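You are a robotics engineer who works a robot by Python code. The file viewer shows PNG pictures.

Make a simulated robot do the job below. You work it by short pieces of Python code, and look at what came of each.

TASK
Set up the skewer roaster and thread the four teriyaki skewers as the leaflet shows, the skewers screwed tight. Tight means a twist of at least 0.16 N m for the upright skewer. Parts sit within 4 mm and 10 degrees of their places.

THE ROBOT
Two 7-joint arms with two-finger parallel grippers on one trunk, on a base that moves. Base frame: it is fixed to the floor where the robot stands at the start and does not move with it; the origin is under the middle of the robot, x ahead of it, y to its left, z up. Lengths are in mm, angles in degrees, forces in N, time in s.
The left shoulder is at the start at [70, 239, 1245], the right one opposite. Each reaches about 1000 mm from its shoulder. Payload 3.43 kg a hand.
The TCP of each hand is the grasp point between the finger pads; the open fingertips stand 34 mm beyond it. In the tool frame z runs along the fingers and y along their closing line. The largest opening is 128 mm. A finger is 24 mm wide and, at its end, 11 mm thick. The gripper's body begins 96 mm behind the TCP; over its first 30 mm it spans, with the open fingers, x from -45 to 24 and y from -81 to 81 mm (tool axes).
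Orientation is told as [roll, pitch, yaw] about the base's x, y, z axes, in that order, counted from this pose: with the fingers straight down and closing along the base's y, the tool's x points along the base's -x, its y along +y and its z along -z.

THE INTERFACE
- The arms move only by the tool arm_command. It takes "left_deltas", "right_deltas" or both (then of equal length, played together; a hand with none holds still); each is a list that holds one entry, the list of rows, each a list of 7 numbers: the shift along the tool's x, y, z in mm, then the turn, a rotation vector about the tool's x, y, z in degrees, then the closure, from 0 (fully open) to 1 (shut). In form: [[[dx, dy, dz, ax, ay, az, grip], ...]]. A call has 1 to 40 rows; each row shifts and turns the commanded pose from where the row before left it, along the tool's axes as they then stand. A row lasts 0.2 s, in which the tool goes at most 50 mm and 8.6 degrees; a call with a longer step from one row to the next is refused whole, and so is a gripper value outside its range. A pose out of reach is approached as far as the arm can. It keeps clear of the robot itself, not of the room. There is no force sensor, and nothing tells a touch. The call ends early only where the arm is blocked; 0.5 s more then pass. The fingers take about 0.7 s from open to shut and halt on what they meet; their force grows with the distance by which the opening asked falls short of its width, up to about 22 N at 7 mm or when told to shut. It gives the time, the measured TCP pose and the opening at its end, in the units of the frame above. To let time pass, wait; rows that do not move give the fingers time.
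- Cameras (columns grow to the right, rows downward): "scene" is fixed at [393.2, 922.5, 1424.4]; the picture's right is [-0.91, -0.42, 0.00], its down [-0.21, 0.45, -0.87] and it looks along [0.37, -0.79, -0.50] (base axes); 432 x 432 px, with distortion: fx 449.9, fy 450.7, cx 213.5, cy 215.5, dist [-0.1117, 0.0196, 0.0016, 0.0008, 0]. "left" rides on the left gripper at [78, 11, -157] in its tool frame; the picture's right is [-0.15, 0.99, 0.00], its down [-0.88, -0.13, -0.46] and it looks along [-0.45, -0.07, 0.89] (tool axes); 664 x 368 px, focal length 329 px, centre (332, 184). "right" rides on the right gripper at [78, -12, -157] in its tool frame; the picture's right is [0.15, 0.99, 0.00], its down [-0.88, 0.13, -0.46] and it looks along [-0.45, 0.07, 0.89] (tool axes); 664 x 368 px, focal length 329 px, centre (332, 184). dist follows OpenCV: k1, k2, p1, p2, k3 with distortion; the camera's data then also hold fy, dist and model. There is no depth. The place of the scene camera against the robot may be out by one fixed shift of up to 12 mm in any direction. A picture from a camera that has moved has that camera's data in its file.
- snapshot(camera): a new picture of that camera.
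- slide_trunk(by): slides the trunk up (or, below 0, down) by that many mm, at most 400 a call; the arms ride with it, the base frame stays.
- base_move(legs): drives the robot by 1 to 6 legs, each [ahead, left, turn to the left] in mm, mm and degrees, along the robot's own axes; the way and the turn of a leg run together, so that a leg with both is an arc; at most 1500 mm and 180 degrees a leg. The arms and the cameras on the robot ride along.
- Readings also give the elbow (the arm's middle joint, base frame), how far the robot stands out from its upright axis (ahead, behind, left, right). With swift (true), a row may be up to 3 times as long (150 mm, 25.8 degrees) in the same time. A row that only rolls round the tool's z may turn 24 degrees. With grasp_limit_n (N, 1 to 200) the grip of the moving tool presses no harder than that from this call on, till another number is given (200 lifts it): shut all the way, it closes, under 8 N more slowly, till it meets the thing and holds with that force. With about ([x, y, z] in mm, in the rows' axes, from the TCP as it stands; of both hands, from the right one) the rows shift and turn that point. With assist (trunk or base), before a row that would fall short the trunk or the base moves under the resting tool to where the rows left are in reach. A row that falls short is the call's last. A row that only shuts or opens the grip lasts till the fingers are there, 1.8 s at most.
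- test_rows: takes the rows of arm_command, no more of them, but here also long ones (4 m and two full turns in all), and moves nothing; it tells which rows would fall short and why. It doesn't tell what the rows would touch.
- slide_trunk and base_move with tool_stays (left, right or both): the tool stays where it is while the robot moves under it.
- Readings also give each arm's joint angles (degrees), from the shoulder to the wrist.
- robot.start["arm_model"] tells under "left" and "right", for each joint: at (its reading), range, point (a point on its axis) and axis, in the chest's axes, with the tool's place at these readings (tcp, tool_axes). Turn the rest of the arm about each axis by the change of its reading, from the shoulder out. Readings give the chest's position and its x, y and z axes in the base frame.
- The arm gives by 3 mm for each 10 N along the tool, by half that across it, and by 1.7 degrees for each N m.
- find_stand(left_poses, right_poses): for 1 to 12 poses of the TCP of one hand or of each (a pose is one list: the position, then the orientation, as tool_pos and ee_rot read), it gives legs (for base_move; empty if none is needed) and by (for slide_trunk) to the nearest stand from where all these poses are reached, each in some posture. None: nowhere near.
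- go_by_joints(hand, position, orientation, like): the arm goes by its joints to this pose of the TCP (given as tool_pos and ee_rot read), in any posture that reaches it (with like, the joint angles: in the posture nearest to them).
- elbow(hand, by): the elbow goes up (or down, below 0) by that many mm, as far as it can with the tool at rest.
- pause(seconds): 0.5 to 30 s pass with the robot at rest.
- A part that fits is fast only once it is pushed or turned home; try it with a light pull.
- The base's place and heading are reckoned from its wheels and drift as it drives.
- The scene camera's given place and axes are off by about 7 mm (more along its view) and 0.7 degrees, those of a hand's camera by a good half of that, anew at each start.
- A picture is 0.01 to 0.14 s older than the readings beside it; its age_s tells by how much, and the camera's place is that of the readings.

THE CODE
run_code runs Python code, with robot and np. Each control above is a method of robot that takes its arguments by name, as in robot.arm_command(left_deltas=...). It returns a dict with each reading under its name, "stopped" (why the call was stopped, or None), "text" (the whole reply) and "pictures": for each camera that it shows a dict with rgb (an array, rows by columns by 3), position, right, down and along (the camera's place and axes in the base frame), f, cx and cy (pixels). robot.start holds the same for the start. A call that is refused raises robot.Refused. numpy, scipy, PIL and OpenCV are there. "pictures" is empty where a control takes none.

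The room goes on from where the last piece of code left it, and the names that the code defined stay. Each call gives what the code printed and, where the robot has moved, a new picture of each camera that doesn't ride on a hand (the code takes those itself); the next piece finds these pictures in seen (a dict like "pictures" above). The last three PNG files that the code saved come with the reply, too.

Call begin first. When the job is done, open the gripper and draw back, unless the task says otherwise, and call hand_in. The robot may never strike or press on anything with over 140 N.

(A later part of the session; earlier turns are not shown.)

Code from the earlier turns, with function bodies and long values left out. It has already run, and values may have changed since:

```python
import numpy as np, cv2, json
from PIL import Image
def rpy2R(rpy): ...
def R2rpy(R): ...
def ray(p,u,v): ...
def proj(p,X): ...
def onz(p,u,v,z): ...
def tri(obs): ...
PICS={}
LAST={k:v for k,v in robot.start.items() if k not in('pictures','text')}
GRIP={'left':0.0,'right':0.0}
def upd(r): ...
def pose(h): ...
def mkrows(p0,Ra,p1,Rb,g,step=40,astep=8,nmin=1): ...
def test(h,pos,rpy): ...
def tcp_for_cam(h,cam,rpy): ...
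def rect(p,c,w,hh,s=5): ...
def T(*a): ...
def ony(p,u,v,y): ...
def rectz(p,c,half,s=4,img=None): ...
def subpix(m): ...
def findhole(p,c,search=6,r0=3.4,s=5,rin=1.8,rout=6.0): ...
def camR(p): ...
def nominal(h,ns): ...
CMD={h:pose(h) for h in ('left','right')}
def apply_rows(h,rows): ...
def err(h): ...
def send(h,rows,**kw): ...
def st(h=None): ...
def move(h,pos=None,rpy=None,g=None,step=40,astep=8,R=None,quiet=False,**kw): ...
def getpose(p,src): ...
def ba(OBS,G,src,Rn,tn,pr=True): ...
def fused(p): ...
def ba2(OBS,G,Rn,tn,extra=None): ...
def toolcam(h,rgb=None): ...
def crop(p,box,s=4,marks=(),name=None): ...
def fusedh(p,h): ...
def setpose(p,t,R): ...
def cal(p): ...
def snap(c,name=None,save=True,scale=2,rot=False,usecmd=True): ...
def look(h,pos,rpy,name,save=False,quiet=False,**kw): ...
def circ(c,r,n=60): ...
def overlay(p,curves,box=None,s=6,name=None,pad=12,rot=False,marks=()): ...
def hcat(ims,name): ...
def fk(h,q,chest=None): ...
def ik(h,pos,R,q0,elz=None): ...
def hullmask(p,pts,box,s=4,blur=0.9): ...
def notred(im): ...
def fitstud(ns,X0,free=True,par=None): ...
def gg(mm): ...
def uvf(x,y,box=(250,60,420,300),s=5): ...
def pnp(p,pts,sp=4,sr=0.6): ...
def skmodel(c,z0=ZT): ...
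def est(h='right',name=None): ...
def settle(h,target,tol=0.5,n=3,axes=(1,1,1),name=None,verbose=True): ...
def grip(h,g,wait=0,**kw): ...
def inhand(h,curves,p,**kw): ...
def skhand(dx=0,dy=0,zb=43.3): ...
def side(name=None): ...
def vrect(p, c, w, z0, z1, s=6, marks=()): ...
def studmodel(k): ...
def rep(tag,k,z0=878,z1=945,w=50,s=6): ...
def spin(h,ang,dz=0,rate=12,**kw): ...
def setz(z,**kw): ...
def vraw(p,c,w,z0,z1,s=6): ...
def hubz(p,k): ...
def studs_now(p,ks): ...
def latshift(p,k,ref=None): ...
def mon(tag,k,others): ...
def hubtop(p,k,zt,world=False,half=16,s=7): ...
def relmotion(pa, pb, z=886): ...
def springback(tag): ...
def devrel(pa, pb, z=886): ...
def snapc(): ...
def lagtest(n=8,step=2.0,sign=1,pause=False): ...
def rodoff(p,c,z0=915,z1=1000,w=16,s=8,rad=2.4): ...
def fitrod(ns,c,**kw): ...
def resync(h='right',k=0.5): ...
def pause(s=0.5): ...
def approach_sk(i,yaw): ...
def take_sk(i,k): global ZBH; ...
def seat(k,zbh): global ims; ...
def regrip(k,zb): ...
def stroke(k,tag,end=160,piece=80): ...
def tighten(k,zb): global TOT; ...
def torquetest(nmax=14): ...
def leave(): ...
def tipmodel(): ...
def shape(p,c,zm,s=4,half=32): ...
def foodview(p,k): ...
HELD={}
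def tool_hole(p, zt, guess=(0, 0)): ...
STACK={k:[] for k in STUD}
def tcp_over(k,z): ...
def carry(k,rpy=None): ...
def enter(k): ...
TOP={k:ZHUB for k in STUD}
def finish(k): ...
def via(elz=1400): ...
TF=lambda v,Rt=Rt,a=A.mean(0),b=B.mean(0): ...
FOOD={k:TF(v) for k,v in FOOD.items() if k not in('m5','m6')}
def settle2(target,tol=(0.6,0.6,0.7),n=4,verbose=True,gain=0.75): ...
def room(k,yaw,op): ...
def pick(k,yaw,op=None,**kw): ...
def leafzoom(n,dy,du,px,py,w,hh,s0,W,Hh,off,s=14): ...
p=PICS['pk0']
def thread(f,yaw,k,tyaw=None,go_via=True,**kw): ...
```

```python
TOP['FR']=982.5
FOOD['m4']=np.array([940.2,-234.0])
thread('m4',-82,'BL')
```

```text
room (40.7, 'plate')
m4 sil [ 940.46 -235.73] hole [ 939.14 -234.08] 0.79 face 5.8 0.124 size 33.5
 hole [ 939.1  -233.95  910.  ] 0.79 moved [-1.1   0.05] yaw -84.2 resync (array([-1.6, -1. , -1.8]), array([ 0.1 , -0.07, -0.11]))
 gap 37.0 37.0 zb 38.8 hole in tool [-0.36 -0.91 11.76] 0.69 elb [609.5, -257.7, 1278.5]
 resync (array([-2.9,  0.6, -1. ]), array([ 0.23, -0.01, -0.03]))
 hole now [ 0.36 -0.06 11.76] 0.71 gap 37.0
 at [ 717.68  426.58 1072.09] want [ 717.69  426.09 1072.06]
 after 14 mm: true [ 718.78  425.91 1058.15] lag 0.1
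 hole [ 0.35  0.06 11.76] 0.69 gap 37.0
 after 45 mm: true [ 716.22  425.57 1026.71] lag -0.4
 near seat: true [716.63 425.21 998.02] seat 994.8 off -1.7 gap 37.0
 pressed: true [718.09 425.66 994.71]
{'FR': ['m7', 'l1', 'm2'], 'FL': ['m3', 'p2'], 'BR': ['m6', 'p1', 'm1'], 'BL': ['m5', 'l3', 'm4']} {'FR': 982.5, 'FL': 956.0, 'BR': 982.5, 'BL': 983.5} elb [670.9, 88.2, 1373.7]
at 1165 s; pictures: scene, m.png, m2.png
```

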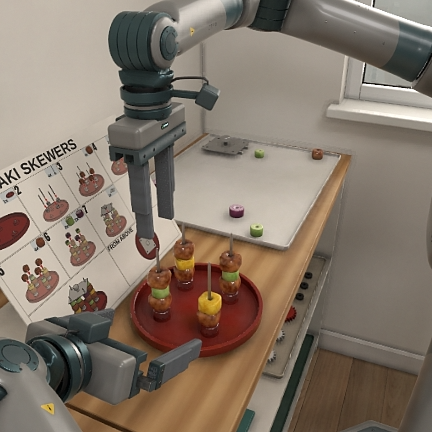

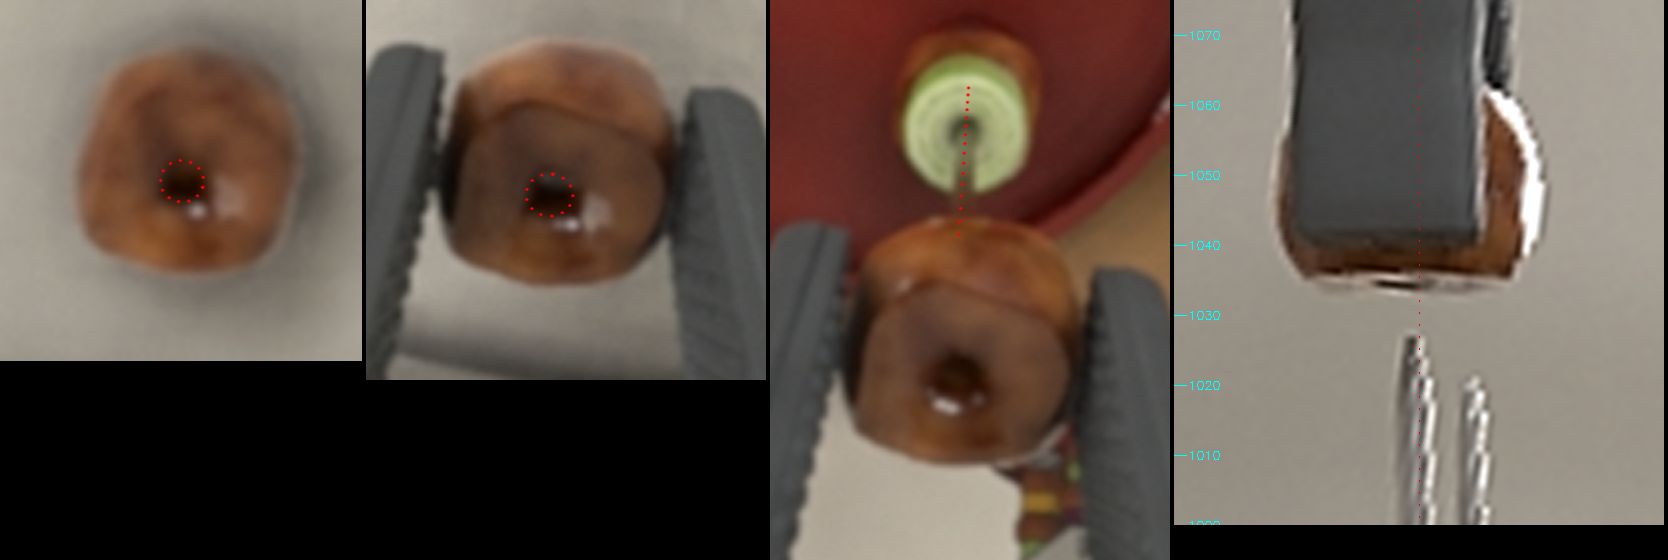

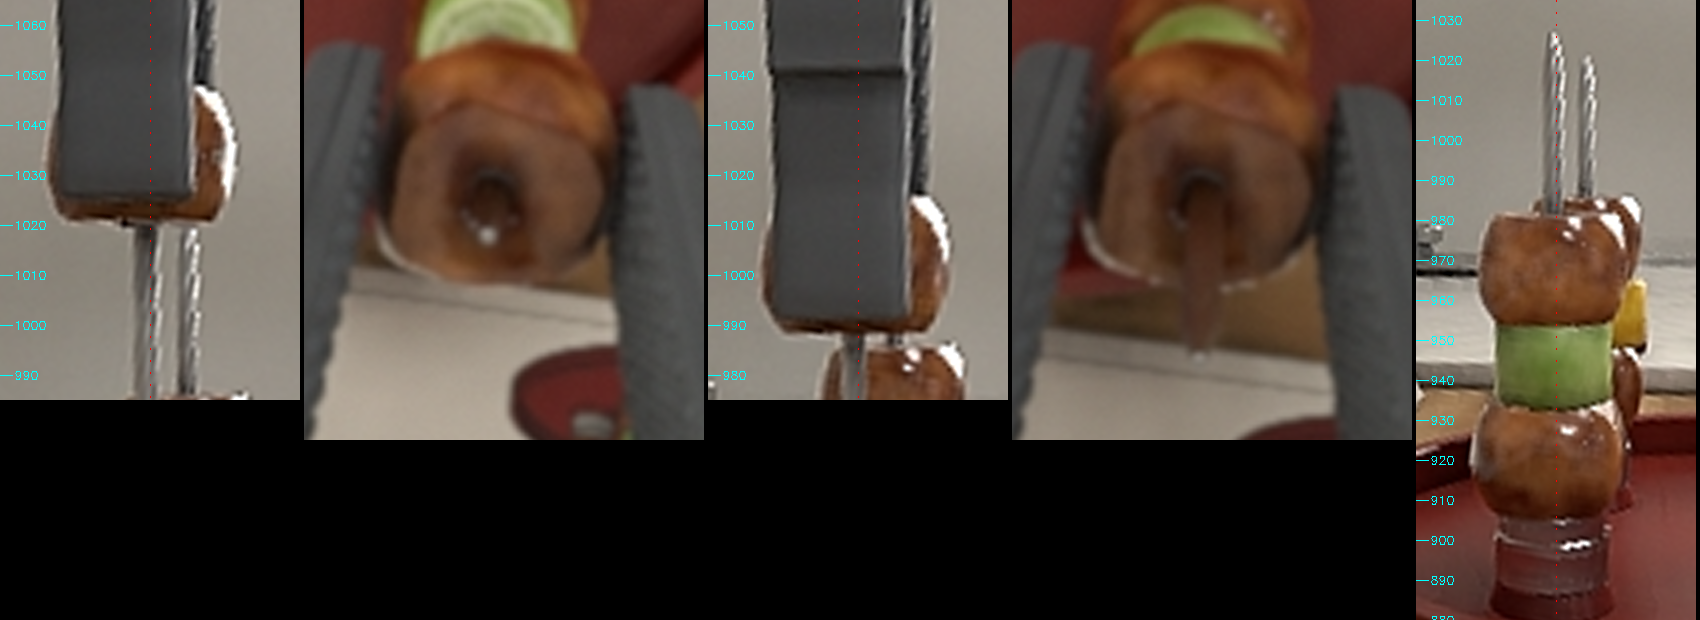

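```python
TOP['BL']=982.5
via()
rp=[0,-20,-72];Rg=rpy2R(rp);zt=Rg[:,2]
cen=np.array([*FOOD['m8'],897.5]);tg=cen-27*zt
move('right',[660,-250,1080],rp,g=gg(50),quiet=True)
move('right',tg-110*zt,rp,quiet=True,step=25);pause();print(resync());st('right')
p=est('right','m8a')[2]
cs,hx,face,im=foodview(p,'m8')
Image.fromarray(overlay(p,[circ([*hx,909.5],3.4,14)],box=(0,0,664,368),s=2)).save('m.png');Image.fromarray(im).save('m2.png')
```

```text
(array([ 1.1,  0.8, -1. ]), array([ 0.08, -0.  ,  0.11]))
right cmd [ 635.6 -357.7 1025.7] [  0.  -20.  -71.9] err [ 0.7 -0.2 -0.5] [ 0.1 -0.1  0.1] gap 50.0 q [118.4, 89.8, -118.0, 120.9, -109.3, 94.4, -78.3] elb [301.0, -424.5, 1246.5] t 1172.5
m8 sil [ 648.51 -404.6 ] hole [ 647.1  -402.44] 0.87 face 16.6 0.052 size 37.5
at 1173 s; pictures: scene, m.png, m2.png
```

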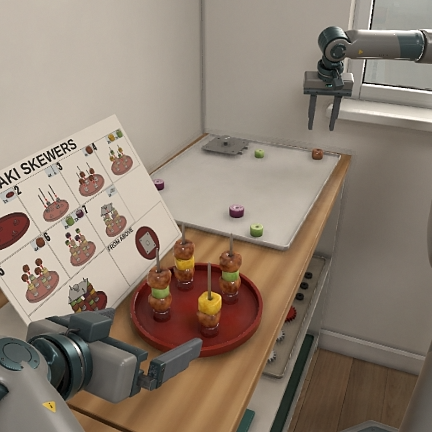

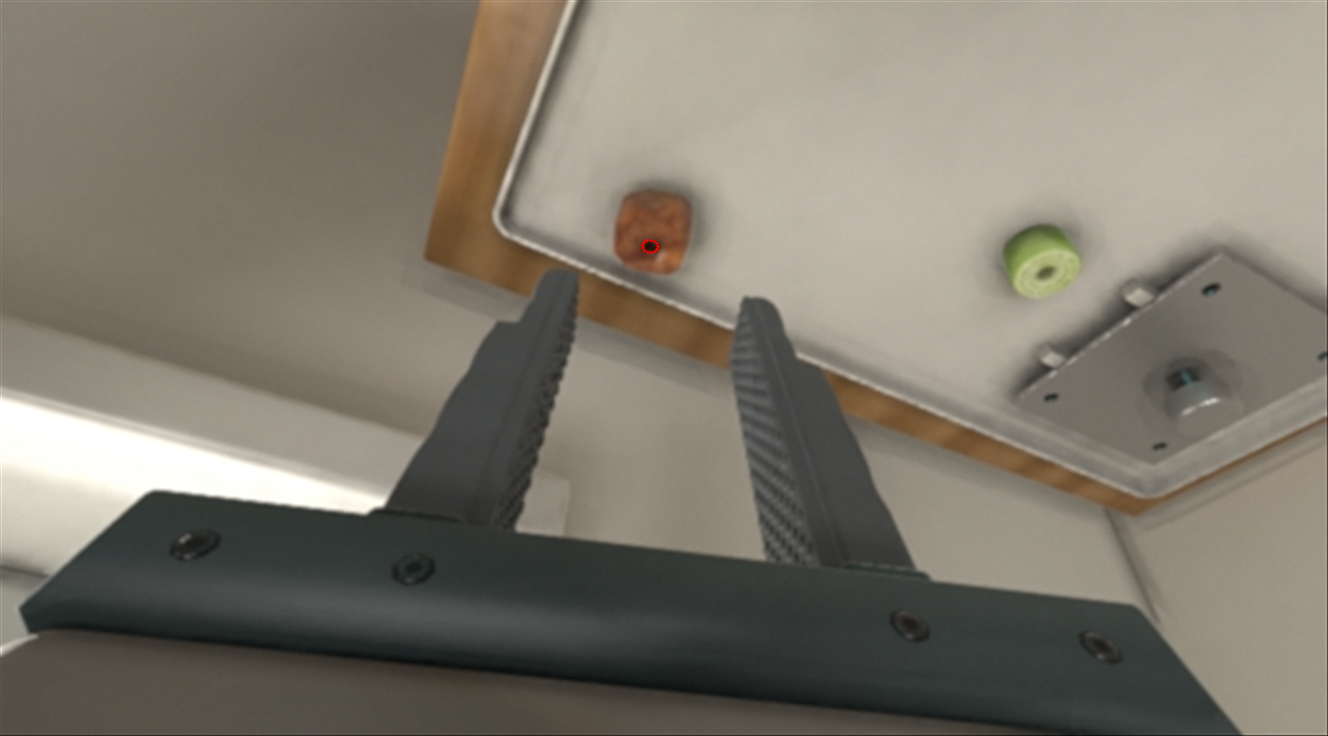

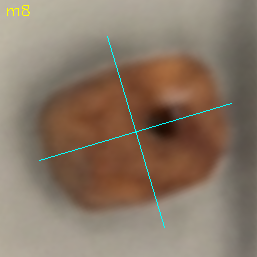

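```python
cen=np.array([647.5,-403.0,898.0]);tg=cen-27*zt
move('right',tg-25*zt,rp,quiet=True,step=15);pause();print(resync())
move('right',tg-2*zt,rp,quiet=True,step=6);pause()
p=settle2(tg,tol=(1,1,1.2),n=2);a=crop(p,(260,110,400,230),4)
grip('right',gg(42));g=grip('right',1.0,1,grasp_limit_n=10);t0=est('right')[0];print('gap',g,t0)
move('right',CMD['right'][0]+[0,8,22],quiet=True,step=8);pause()
b=crop(est('right')[2],(260,110,400,230),4);print(LAST['right_finger_gap'])
hcat([a,b],'m');st('right')
```

```text
(array([ 1. ,  0.6, -2. ]), array([ 0.11, -0.  ,  0.11]))
  true [ 645.24 -393.58  925.31] d [-0.6  -0.64 -1.94]
  true [ 643.59 -392.31  923.8 ] d [ 1.05 -1.91 -0.43]
  true [ 645.26 -393.85  922.96] d [-0.62 -0.37  0.41]
gap 36.9 [ 645.61 -393.99  924.35]
36.9
right cmd [ 644.8 -387.5  945.5] [ -0. -20. -72.] err [1.9 1.3 0.1] [0.2 0.2 0.1] gap 36.9 q [108.0, 88.8, -121.0, 114.4, -115.0, 81.4, -78.8] elb [307.6, -425.0, 1242.2] t 1181.8
at 1182 s; pictures: scene, m.png
```

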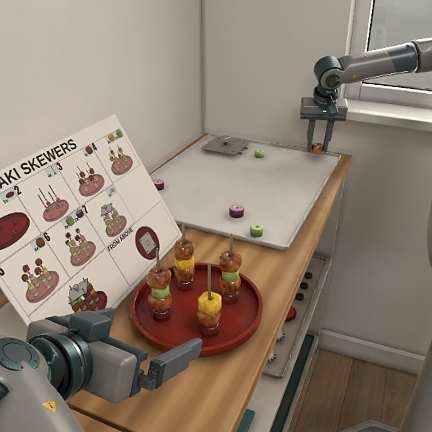

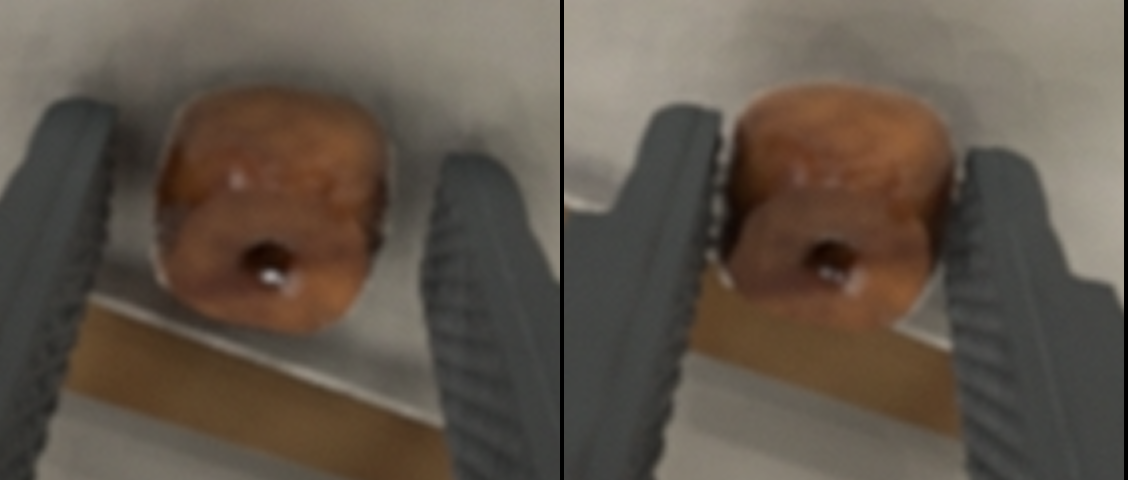

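```python
newc=np.array([760.,-150.,898.]);tg2=newc-27*zt
move('right',[700,-260,965],rp,quiet=True,step=30)
move('right',tg2+[0,0,25],rp,quiet=True,step=30);pause();print(resync())
move('right',tg2+[0,0,4],rp,quiet=True,step=7);pause();print(resync())
move('right',tg2+[0,0,0.3],rp,quiet=True,step=2);pause();print(est('right')[0],tg2)
grip('right',gg(54),1);pause()
move('right',CMD['right'][0]+[0,0,60],quiet=True,step=20)
FOOD['m8']=np.array([759.,-150.])
thread('m8',-72,'FL',go_via=False)
```

```text
(array([0.9, 1.4, 0.2]), array([ 0.03, -0.14,  0.01]))
(array([ 1. , -0.8, -0.4]), array([ 0.1 , -0.1 ,  0.05]))
[ 757.81 -139.72  924.82] [ 757.15 -141.22  923.37]
 room (128.2, 'rim')
m8 sil [ 761.25 -148.75] hole [ 757.88 -151.85] 0.39 face 18.2 0.15 size 33.8
 hole [ 757.85 -151.7   910.  ] 0.39 moved [-1.15 -1.7 ] yaw -71.8 resync (array([ 1.7,  3.3, -1.7]), array([-0.12, -0.  ,  0.07]))
 gap 37.0 37.0 zb 38.9 hole in tool [ 2.72 -0.61 11.85] 0.49 elb [501.4, -356.0, 1276.3]
 resync (array([ 2.4, -0.1,  0.8]), array([-0.09,  0.26, -0.21]))
 hole now [ 3.67  0.07 11.85] 0.71 gap 37.0
 at [ 630.23  422.96 1072.27] want [ 630.78  423.45 1072.15]
 after 14 mm: true [ 629.87  424.11 1057.18] lag -1.1
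 hole [ 3.55  0.2  11.85] 0.71 gap 37.0
 after 45 mm: true [ 630.72  423.   1025.58] lag -1.7
 near seat: true [630.98 421.82 999.95] seat 994.9 off 0.1 gap 37.0
 pressed: true [631.21 424.03 993.7 ]
{'FR': ['m7', 'l1', 'm2'], 'FL': ['m3', 'p2', 'm8'], 'BR': ['m6', 'p1', 'm1'], 'BL': ['m5', 'l3', 'm4']} {'FR': 982.5, 'FL': 983.5, 'BR': 982.5, 'BL': 982.5} elb [672.7, 84.4, 1376.7]
at 1226 s; pictures: scene, m.png, m2.png
```

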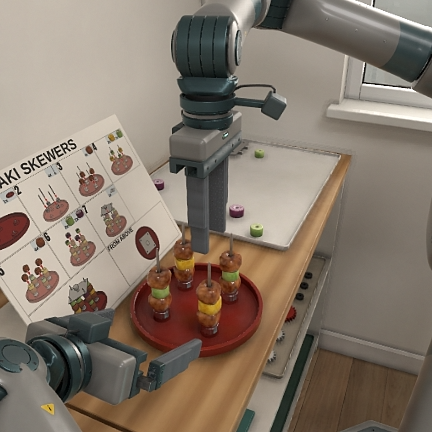

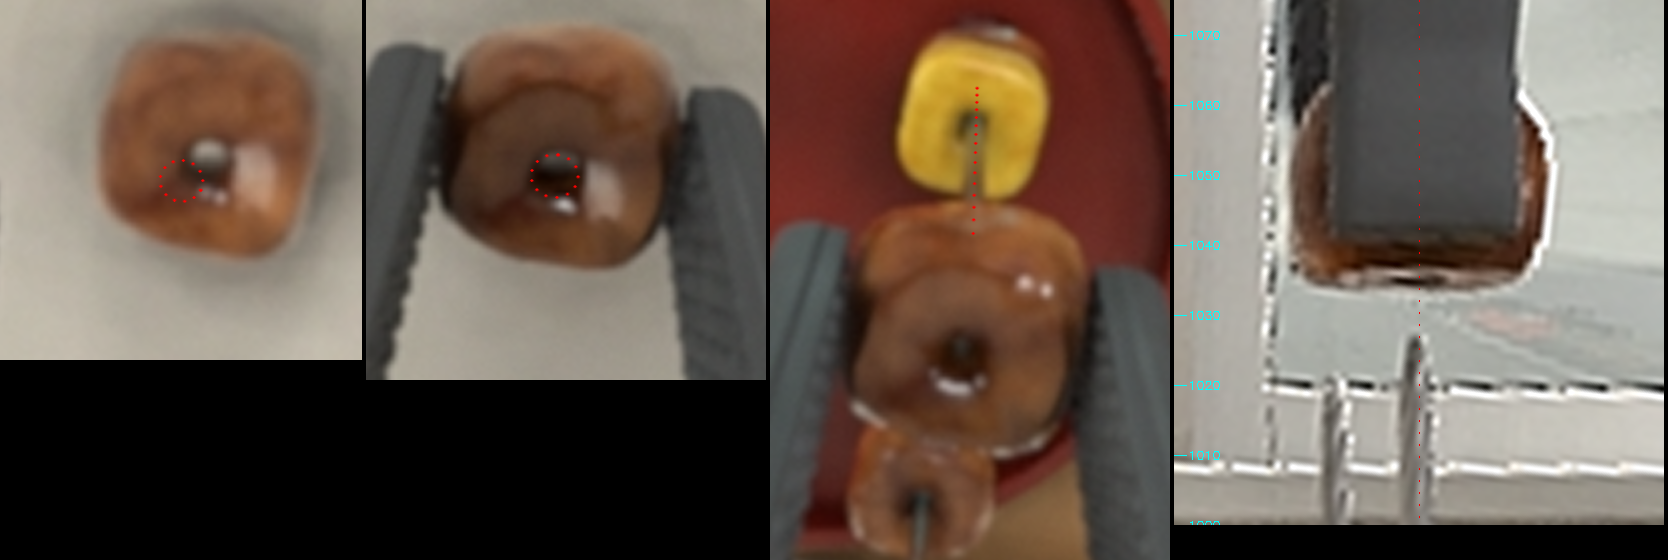

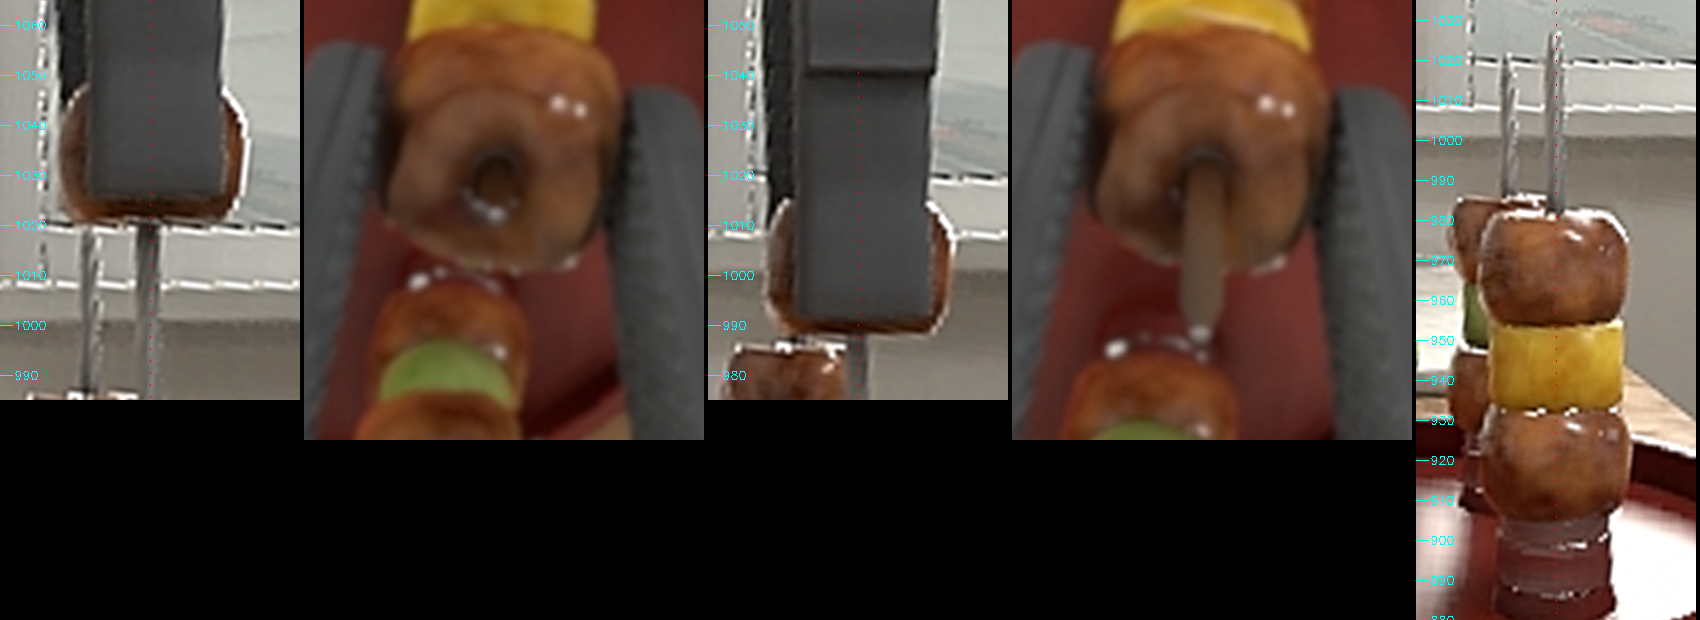

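```python
TOP['FL']=982.5
thread('l2',-90,'BR')
```

```text
room (18.1, 'rim')
 hole [662.98 101.22 902.5 ] 0.96 moved [ 0.35 -0.69] yaw -90 resync (array([-1. ,  1. , -0.1]), array([0.19, 0.26, 0.15]))
 gap 28.5 28.5 zb 35.7 hole in tool [-1.71 -1.33 16.24] 0.88 elb [639.7, -190.2, 1350.4]
 resync (array([-0.6, -0.4,  0.1]), array([ 0.  , -0.2 , -0.19]))
 hole now [-0.32  0.02 16.24] 0.94 gap 28.5
 at [ 719.19  336.7  1069.04] want [ 719.17  336.03 1069.04]
 after 14 mm: true [ 720.75  336.97 1053.94] lag -1.1
 hole [-0.34  0.02 16.24] 0.93 gap 28.5
 after 45 mm: true [ 719.82  336.01 1024.88] lag 0.8
 near seat: true [ 720.29  336.45 1023.  ] seat 1018.2 off 1.6 gap 28.5
 pressed: true [ 720.28  335.74 1017.51]
{'FR': ['m7', 'l1', 'm2'], 'FL': ['m3', 'p2', 'm8'], 'BR': ['m6', 'p1', 'm1', 'l2'], 'BL': ['m5', 'l3', 'm4']} {'FR': 982.5, 'FL': 982.5, 'BR': 1002.5, 'BL': 982.5} elb [677.4, 0.4, 1383.2]
at 1261 s; pictures: scene, m.png, m2.png
```

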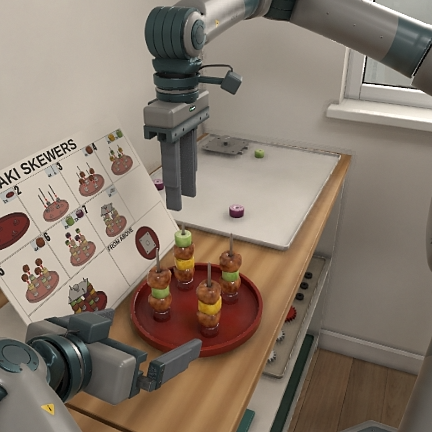

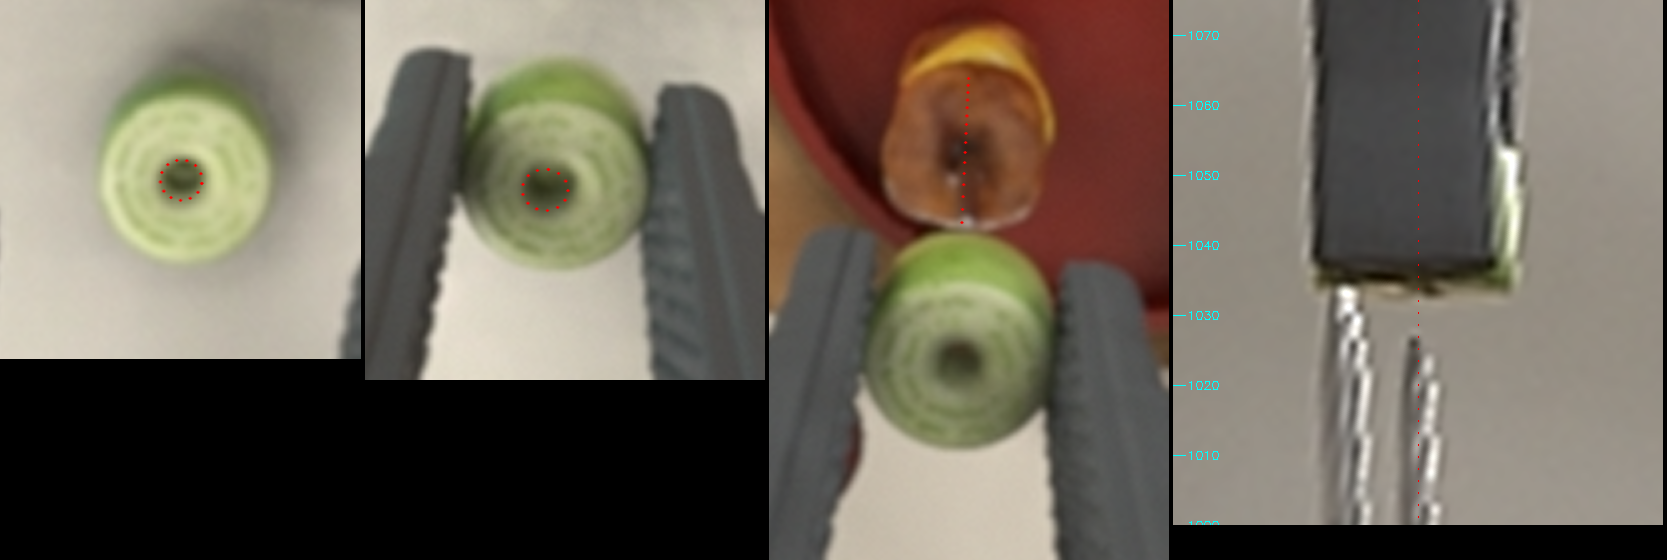

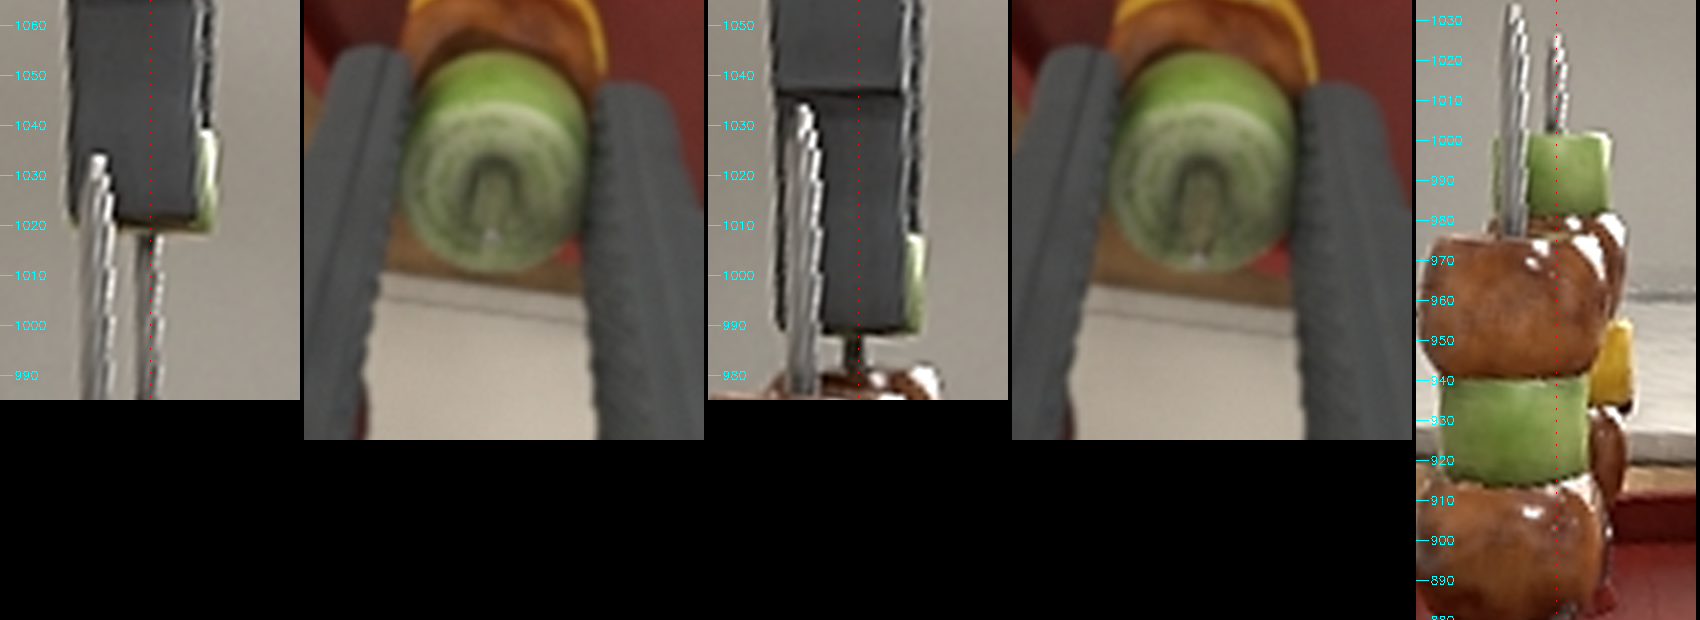

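```python
thread('o2',0,'FR')
```

```text
room (55.8, 'rim')
 hole [737.87  39.41 902.5 ] 0.98 moved [0.88 0.22] yaw 0 resync (array([ 0.1,  0.5, -0.2]), array([-0.05,  0.19, -0.18]))
 gap 34.6 34.6 zb 38.5 hole in tool [-1.96 -0.08 18.99] 0.94 elb [606.0, -261.0, 1286.8]
 resync (array([-6.1,  1.2,  2. ]), array([-0.1 ,  0.08,  0.12]))
 hole now [-1.48  0.1  18.99] 0.96 gap 34.6
 at [ 629.3   332.86 1072.  ] want [ 628.38  333.04 1071.79]
 after 14 mm: true [ 629.03  332.47 1055.72] lag -2.3
 hole [-1.49  0.08 18.99] 0.97 gap 34.6
 after 45 mm: true [ 630.77  333.91 1025.2 ] lag -1.8
 near seat: true [ 630.77  333.91 1025.2 ] seat 1021.0 off -1.5 gap 34.6
 pressed: true [ 629.14  332.77 1019.36]
{'FR': ['m7', 'l1', 'm2', 'o2'], 'FL': ['m3', 'p2', 'm8'], 'BR': ['m6', 'p1', 'm1', 'l2'], 'BL': ['m5', 'l3', 'm4']} {'FR': 1002.5, 'FL': 982.5, 'BR': 1002.5, 'BL': 982.5} elb [666.2, 2.1, 1413.4]
at 1291 s; pictures: scene, m.png, m2.png
```

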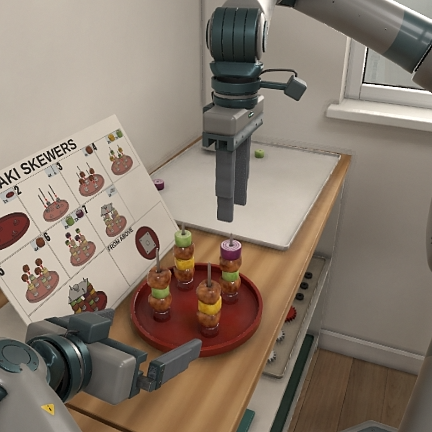

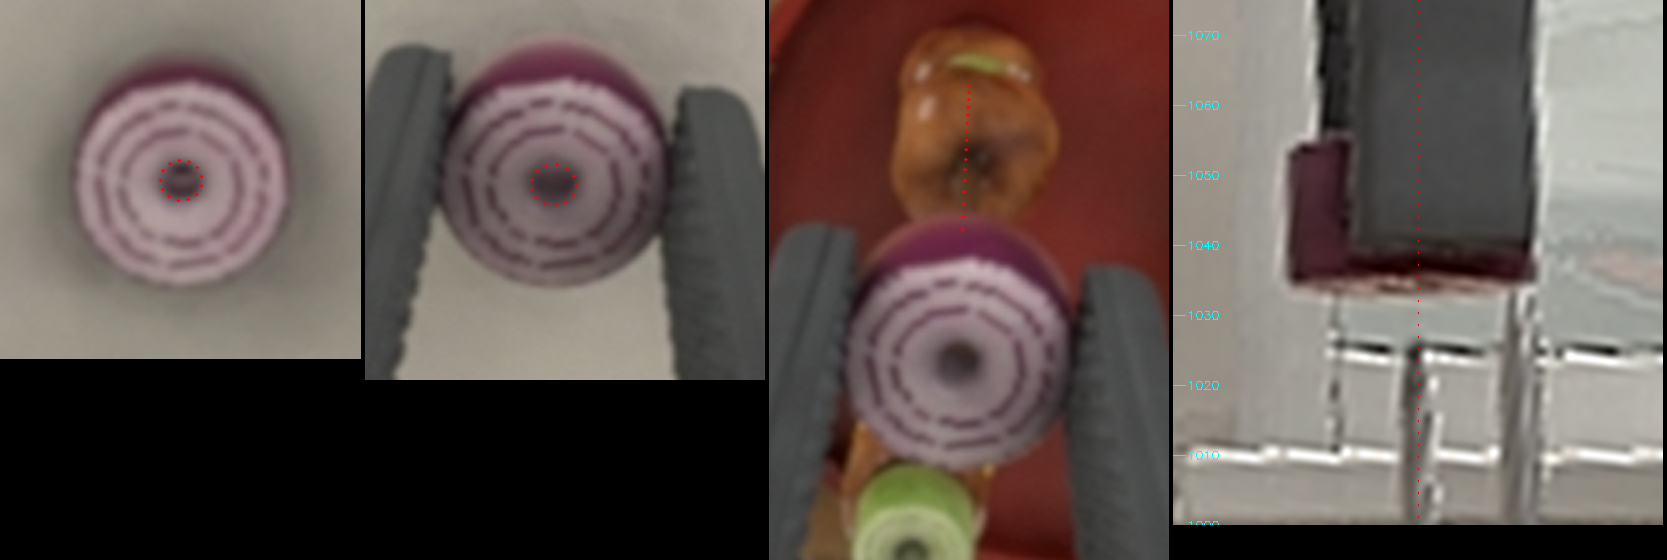

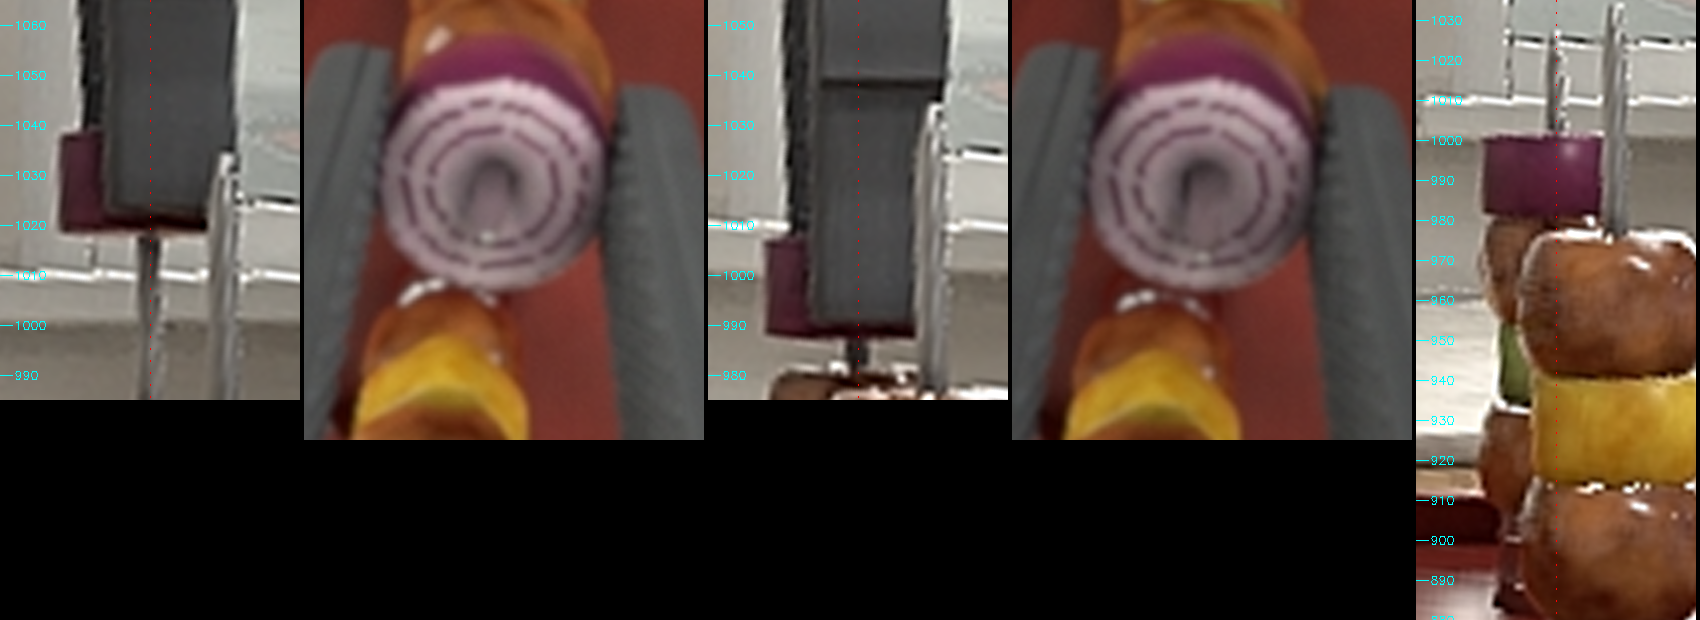

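```python
thread('o1',-5,'BL')
```

```text
room (30.1, 'rim')
 hole [986.01  -6.81 902.5 ] 0.98 moved [ 0.27 -1.94] yaw -5 resync (array([-2.5, -0.9, -0.1]), array([-0.13,  0.14, -0.45]))
 gap 33.4 33.4 zb 36.8 hole in tool [-0.27 -0.08 17.26] 0.96 elb [675.8, -139.7, 1250.2]
 resync (array([-1.3, -3. , -1.2]), array([ 0.05, -0.02,  0.05]))
 hole now [-0.28 -0.01 17.26] 0.96 gap 33.4
 at [ 717.72  425.83 1069.05] want [ 717.42  425.64 1070.06]
 after 14 mm: true [ 717.39  426.49 1057.1 ] lag 2.1
 hole [-0.34 -0.02 17.26] 0.96 gap 33.4
 after 45 mm: true [ 716.46  426.12 1025.63] lag 1.6
 near seat: true [ 715.92  425.96 1021.94] seat 1019.3 off -0.8 gap 33.0
 pressed: true [ 716.43  425.9  1019.29]
{'FR': ['m7', 'l1', 'm2', 'o2'], 'FL': ['m3', 'p2', 'm8'], 'BR': ['m6', 'p1', 'm1', 'l2'], 'BL': ['m5', 'l3', 'm4', 'o1']} {'FR': 1002.5, 'FL': 982.5, 'BR': 1002.5, 'BL': 1002.5} elb [670.5, 90.5, 1383.3]
at 1325 s; pictures: scene, m.png, m2.png
```

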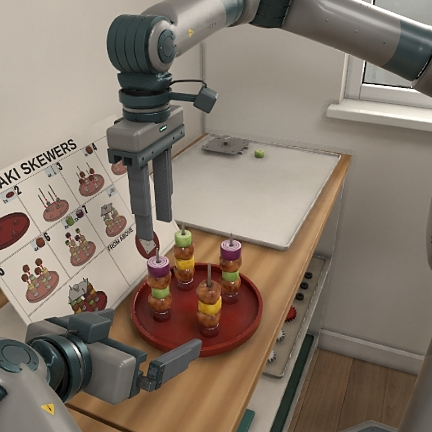

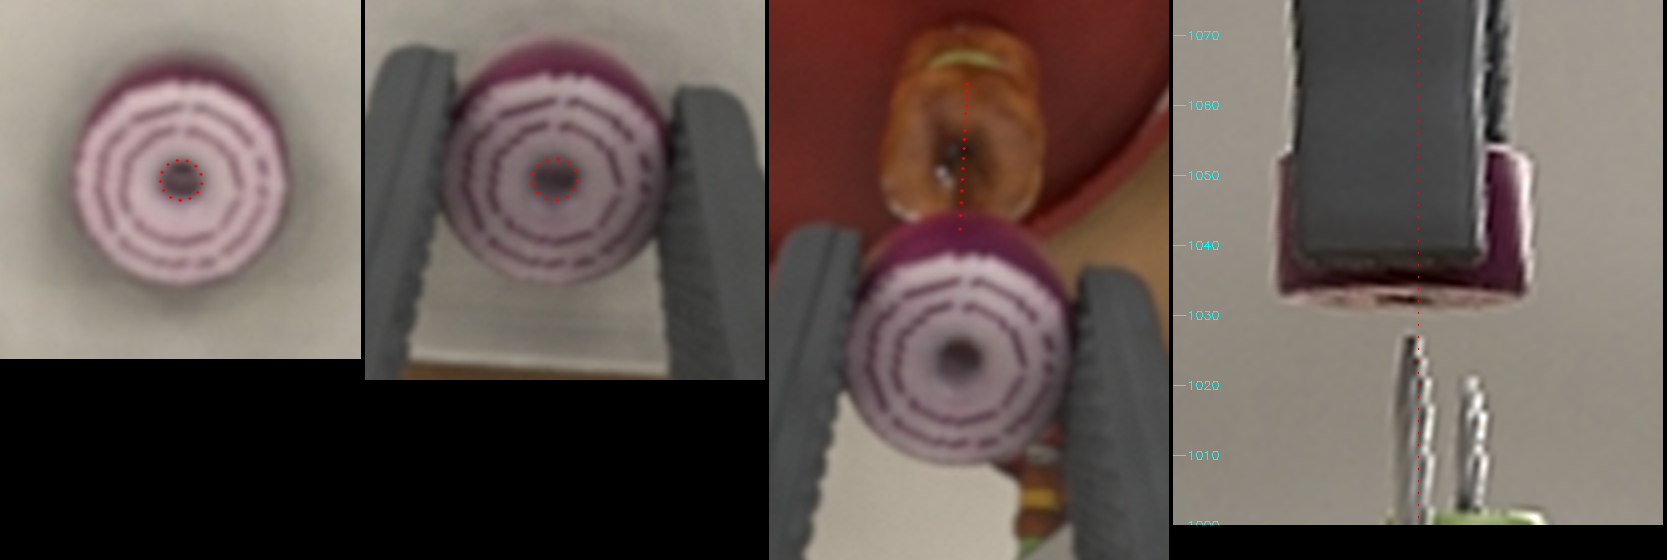

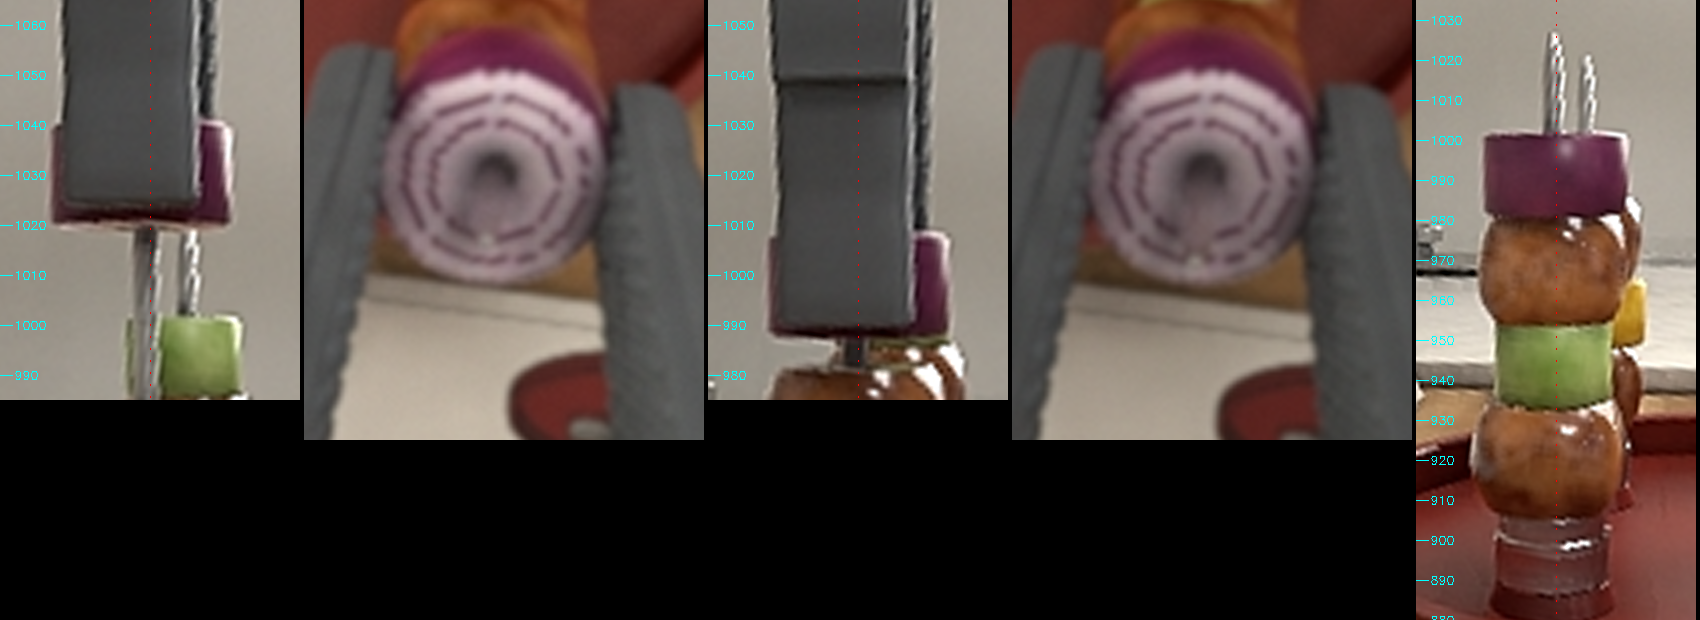

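```python
thread('l4',-30,'FL')
```

```text
room (22.3, 'plate')
 hole [ 814.95 -333.57  902.5 ] 0.98 moved [-0.1  -0.13] yaw -30 resync (array([2. , 1.9, 1.6]), array([-0.14,  0.12,  0.12]))
 gap 28.0 28.0 zb 37.1 hole in tool [ 0.34  0.07 17.6 ] 0.9 elb [488.2, -367.3, 1270.6]
 resync (array([4.2, 2.4, 0.8]), array([ 0.1 ,  0.23, -0.09]))
 hole now [ 0.28  0.07 17.6 ] 0.95 gap 28.0
 at [ 627.41  422.82 1070.41] want [ 627.91  423.04 1070.4 ]
 after 14 mm: true [ 627.77  423.79 1057.82] lag 1.4
 hole [ 0.25  0.08 17.6 ] 0.95 gap 28.0
 after 45 mm: true [ 627.5   423.77 1025.4 ] lag -0.0
 near seat: true [ 627.5   423.77 1025.4 ] seat 1019.6 off -0.3 gap 28.0
 pressed: true [ 625.9   424.03 1018.06]
{'FR': ['m7', 'l1', 'm2', 'o2'], 'FL': ['m3', 'p2', 'm8', 'l4'], 'BR': ['m6', 'p1', 'm1', 'l2'], 'BL': ['m5', 'l3', 'm4', 'o1']} {'FR': 1002.5, 'FL': 1002.5, 'BR': 1002.5, 'BL': 1002.5} elb [659.1, 90.4, 1410.4]
at 1360 s; pictures: scene, m.png, m2.png
```

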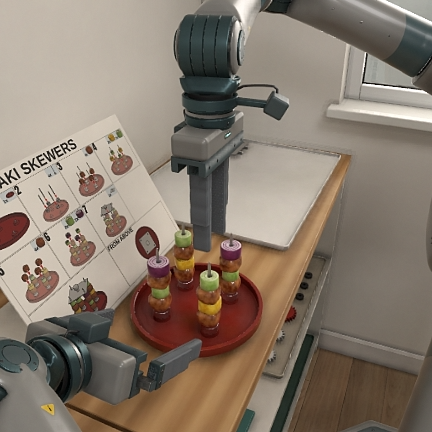

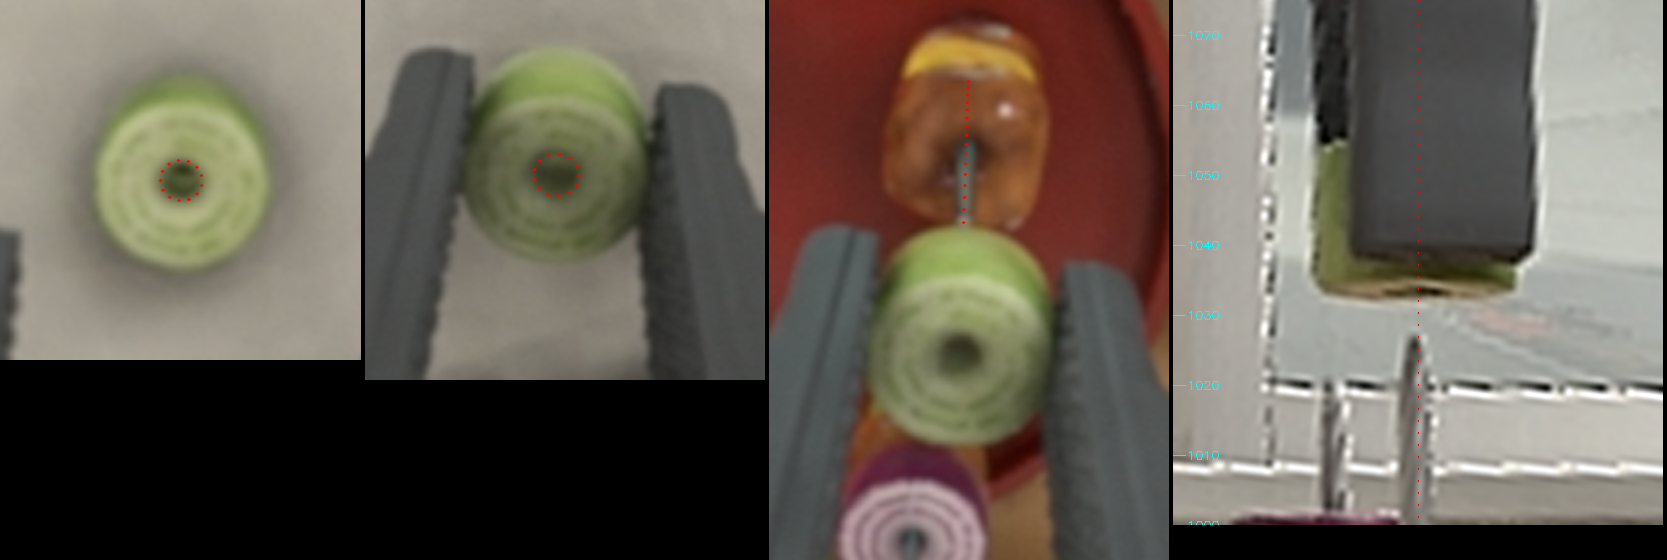

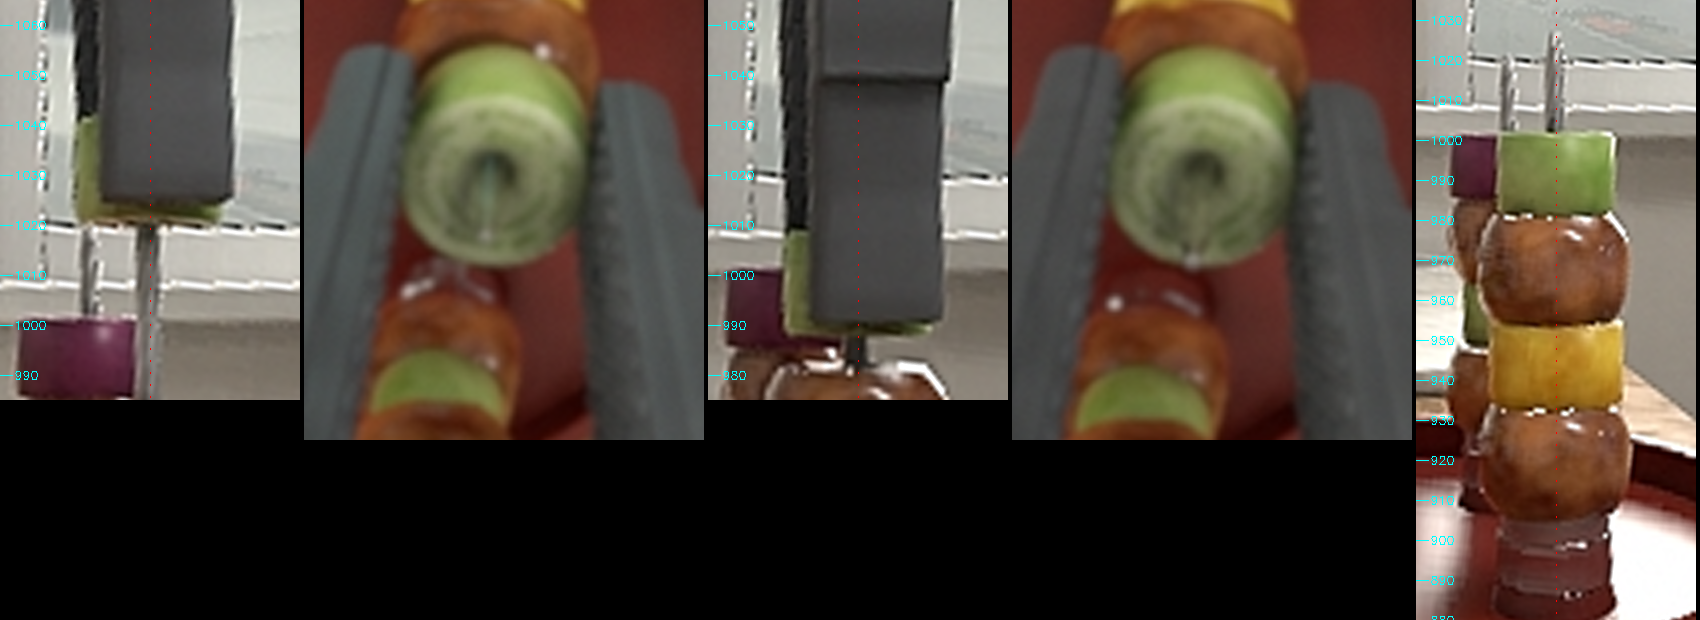

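```python
via()
PL=TF([931.4,-354.1]);print(PL)
move('right',[860,-280,1060],[0,0,-90],g=gg(56),quiet=True);pause();print(resync())
p0,Ra=CMD['right']
rows=mkrows(p0,Ra,[*PL,1000],rpy2R([0,0,-90]),GRIP['right'])+mkrows(np.array([*PL,1000.]),rpy2R([0,0,-90]),[*PL,936],rpy2R([0,0,-90]),GRIP['right'])
print(robot.test_rows(right_deltas=[rows])['text'])
print(ik('right',np.array([*PL,936.]),rpy2R([0,0,-90]),np.array(LAST['right_joint angles'])))
st('right');print(LAST['chest position'])
snap('right','pl0');
```

```text
[ 939.87 -351.92]
(array([2.3, 2.7, 4.7]), array([-0.12,  0.02,  0.13]))
every row is in reach
(array([  88.07,   36.95, -112.6 ,   23.09,  -68.54,   79.54, -105.97]), np.float64(0.01352089567899627), array([ 627.87, -231.03, 1221.39]))
right cmd [ 861.2 -278.6 1062.3] [ -0.   -0.1 -89.9] err [0.5 1.4 1.9] [-0. -0.  0.] gap 55.9 q [111.8, 54.8, -118.4, 73.6, -75.3, 83.7, -75.6] elb [527.4, -329.6, 1330.7] t 1366.8
[206.9, 244.9, 1245.1]
at 1367 s; pictures: scene, pl0.png
```

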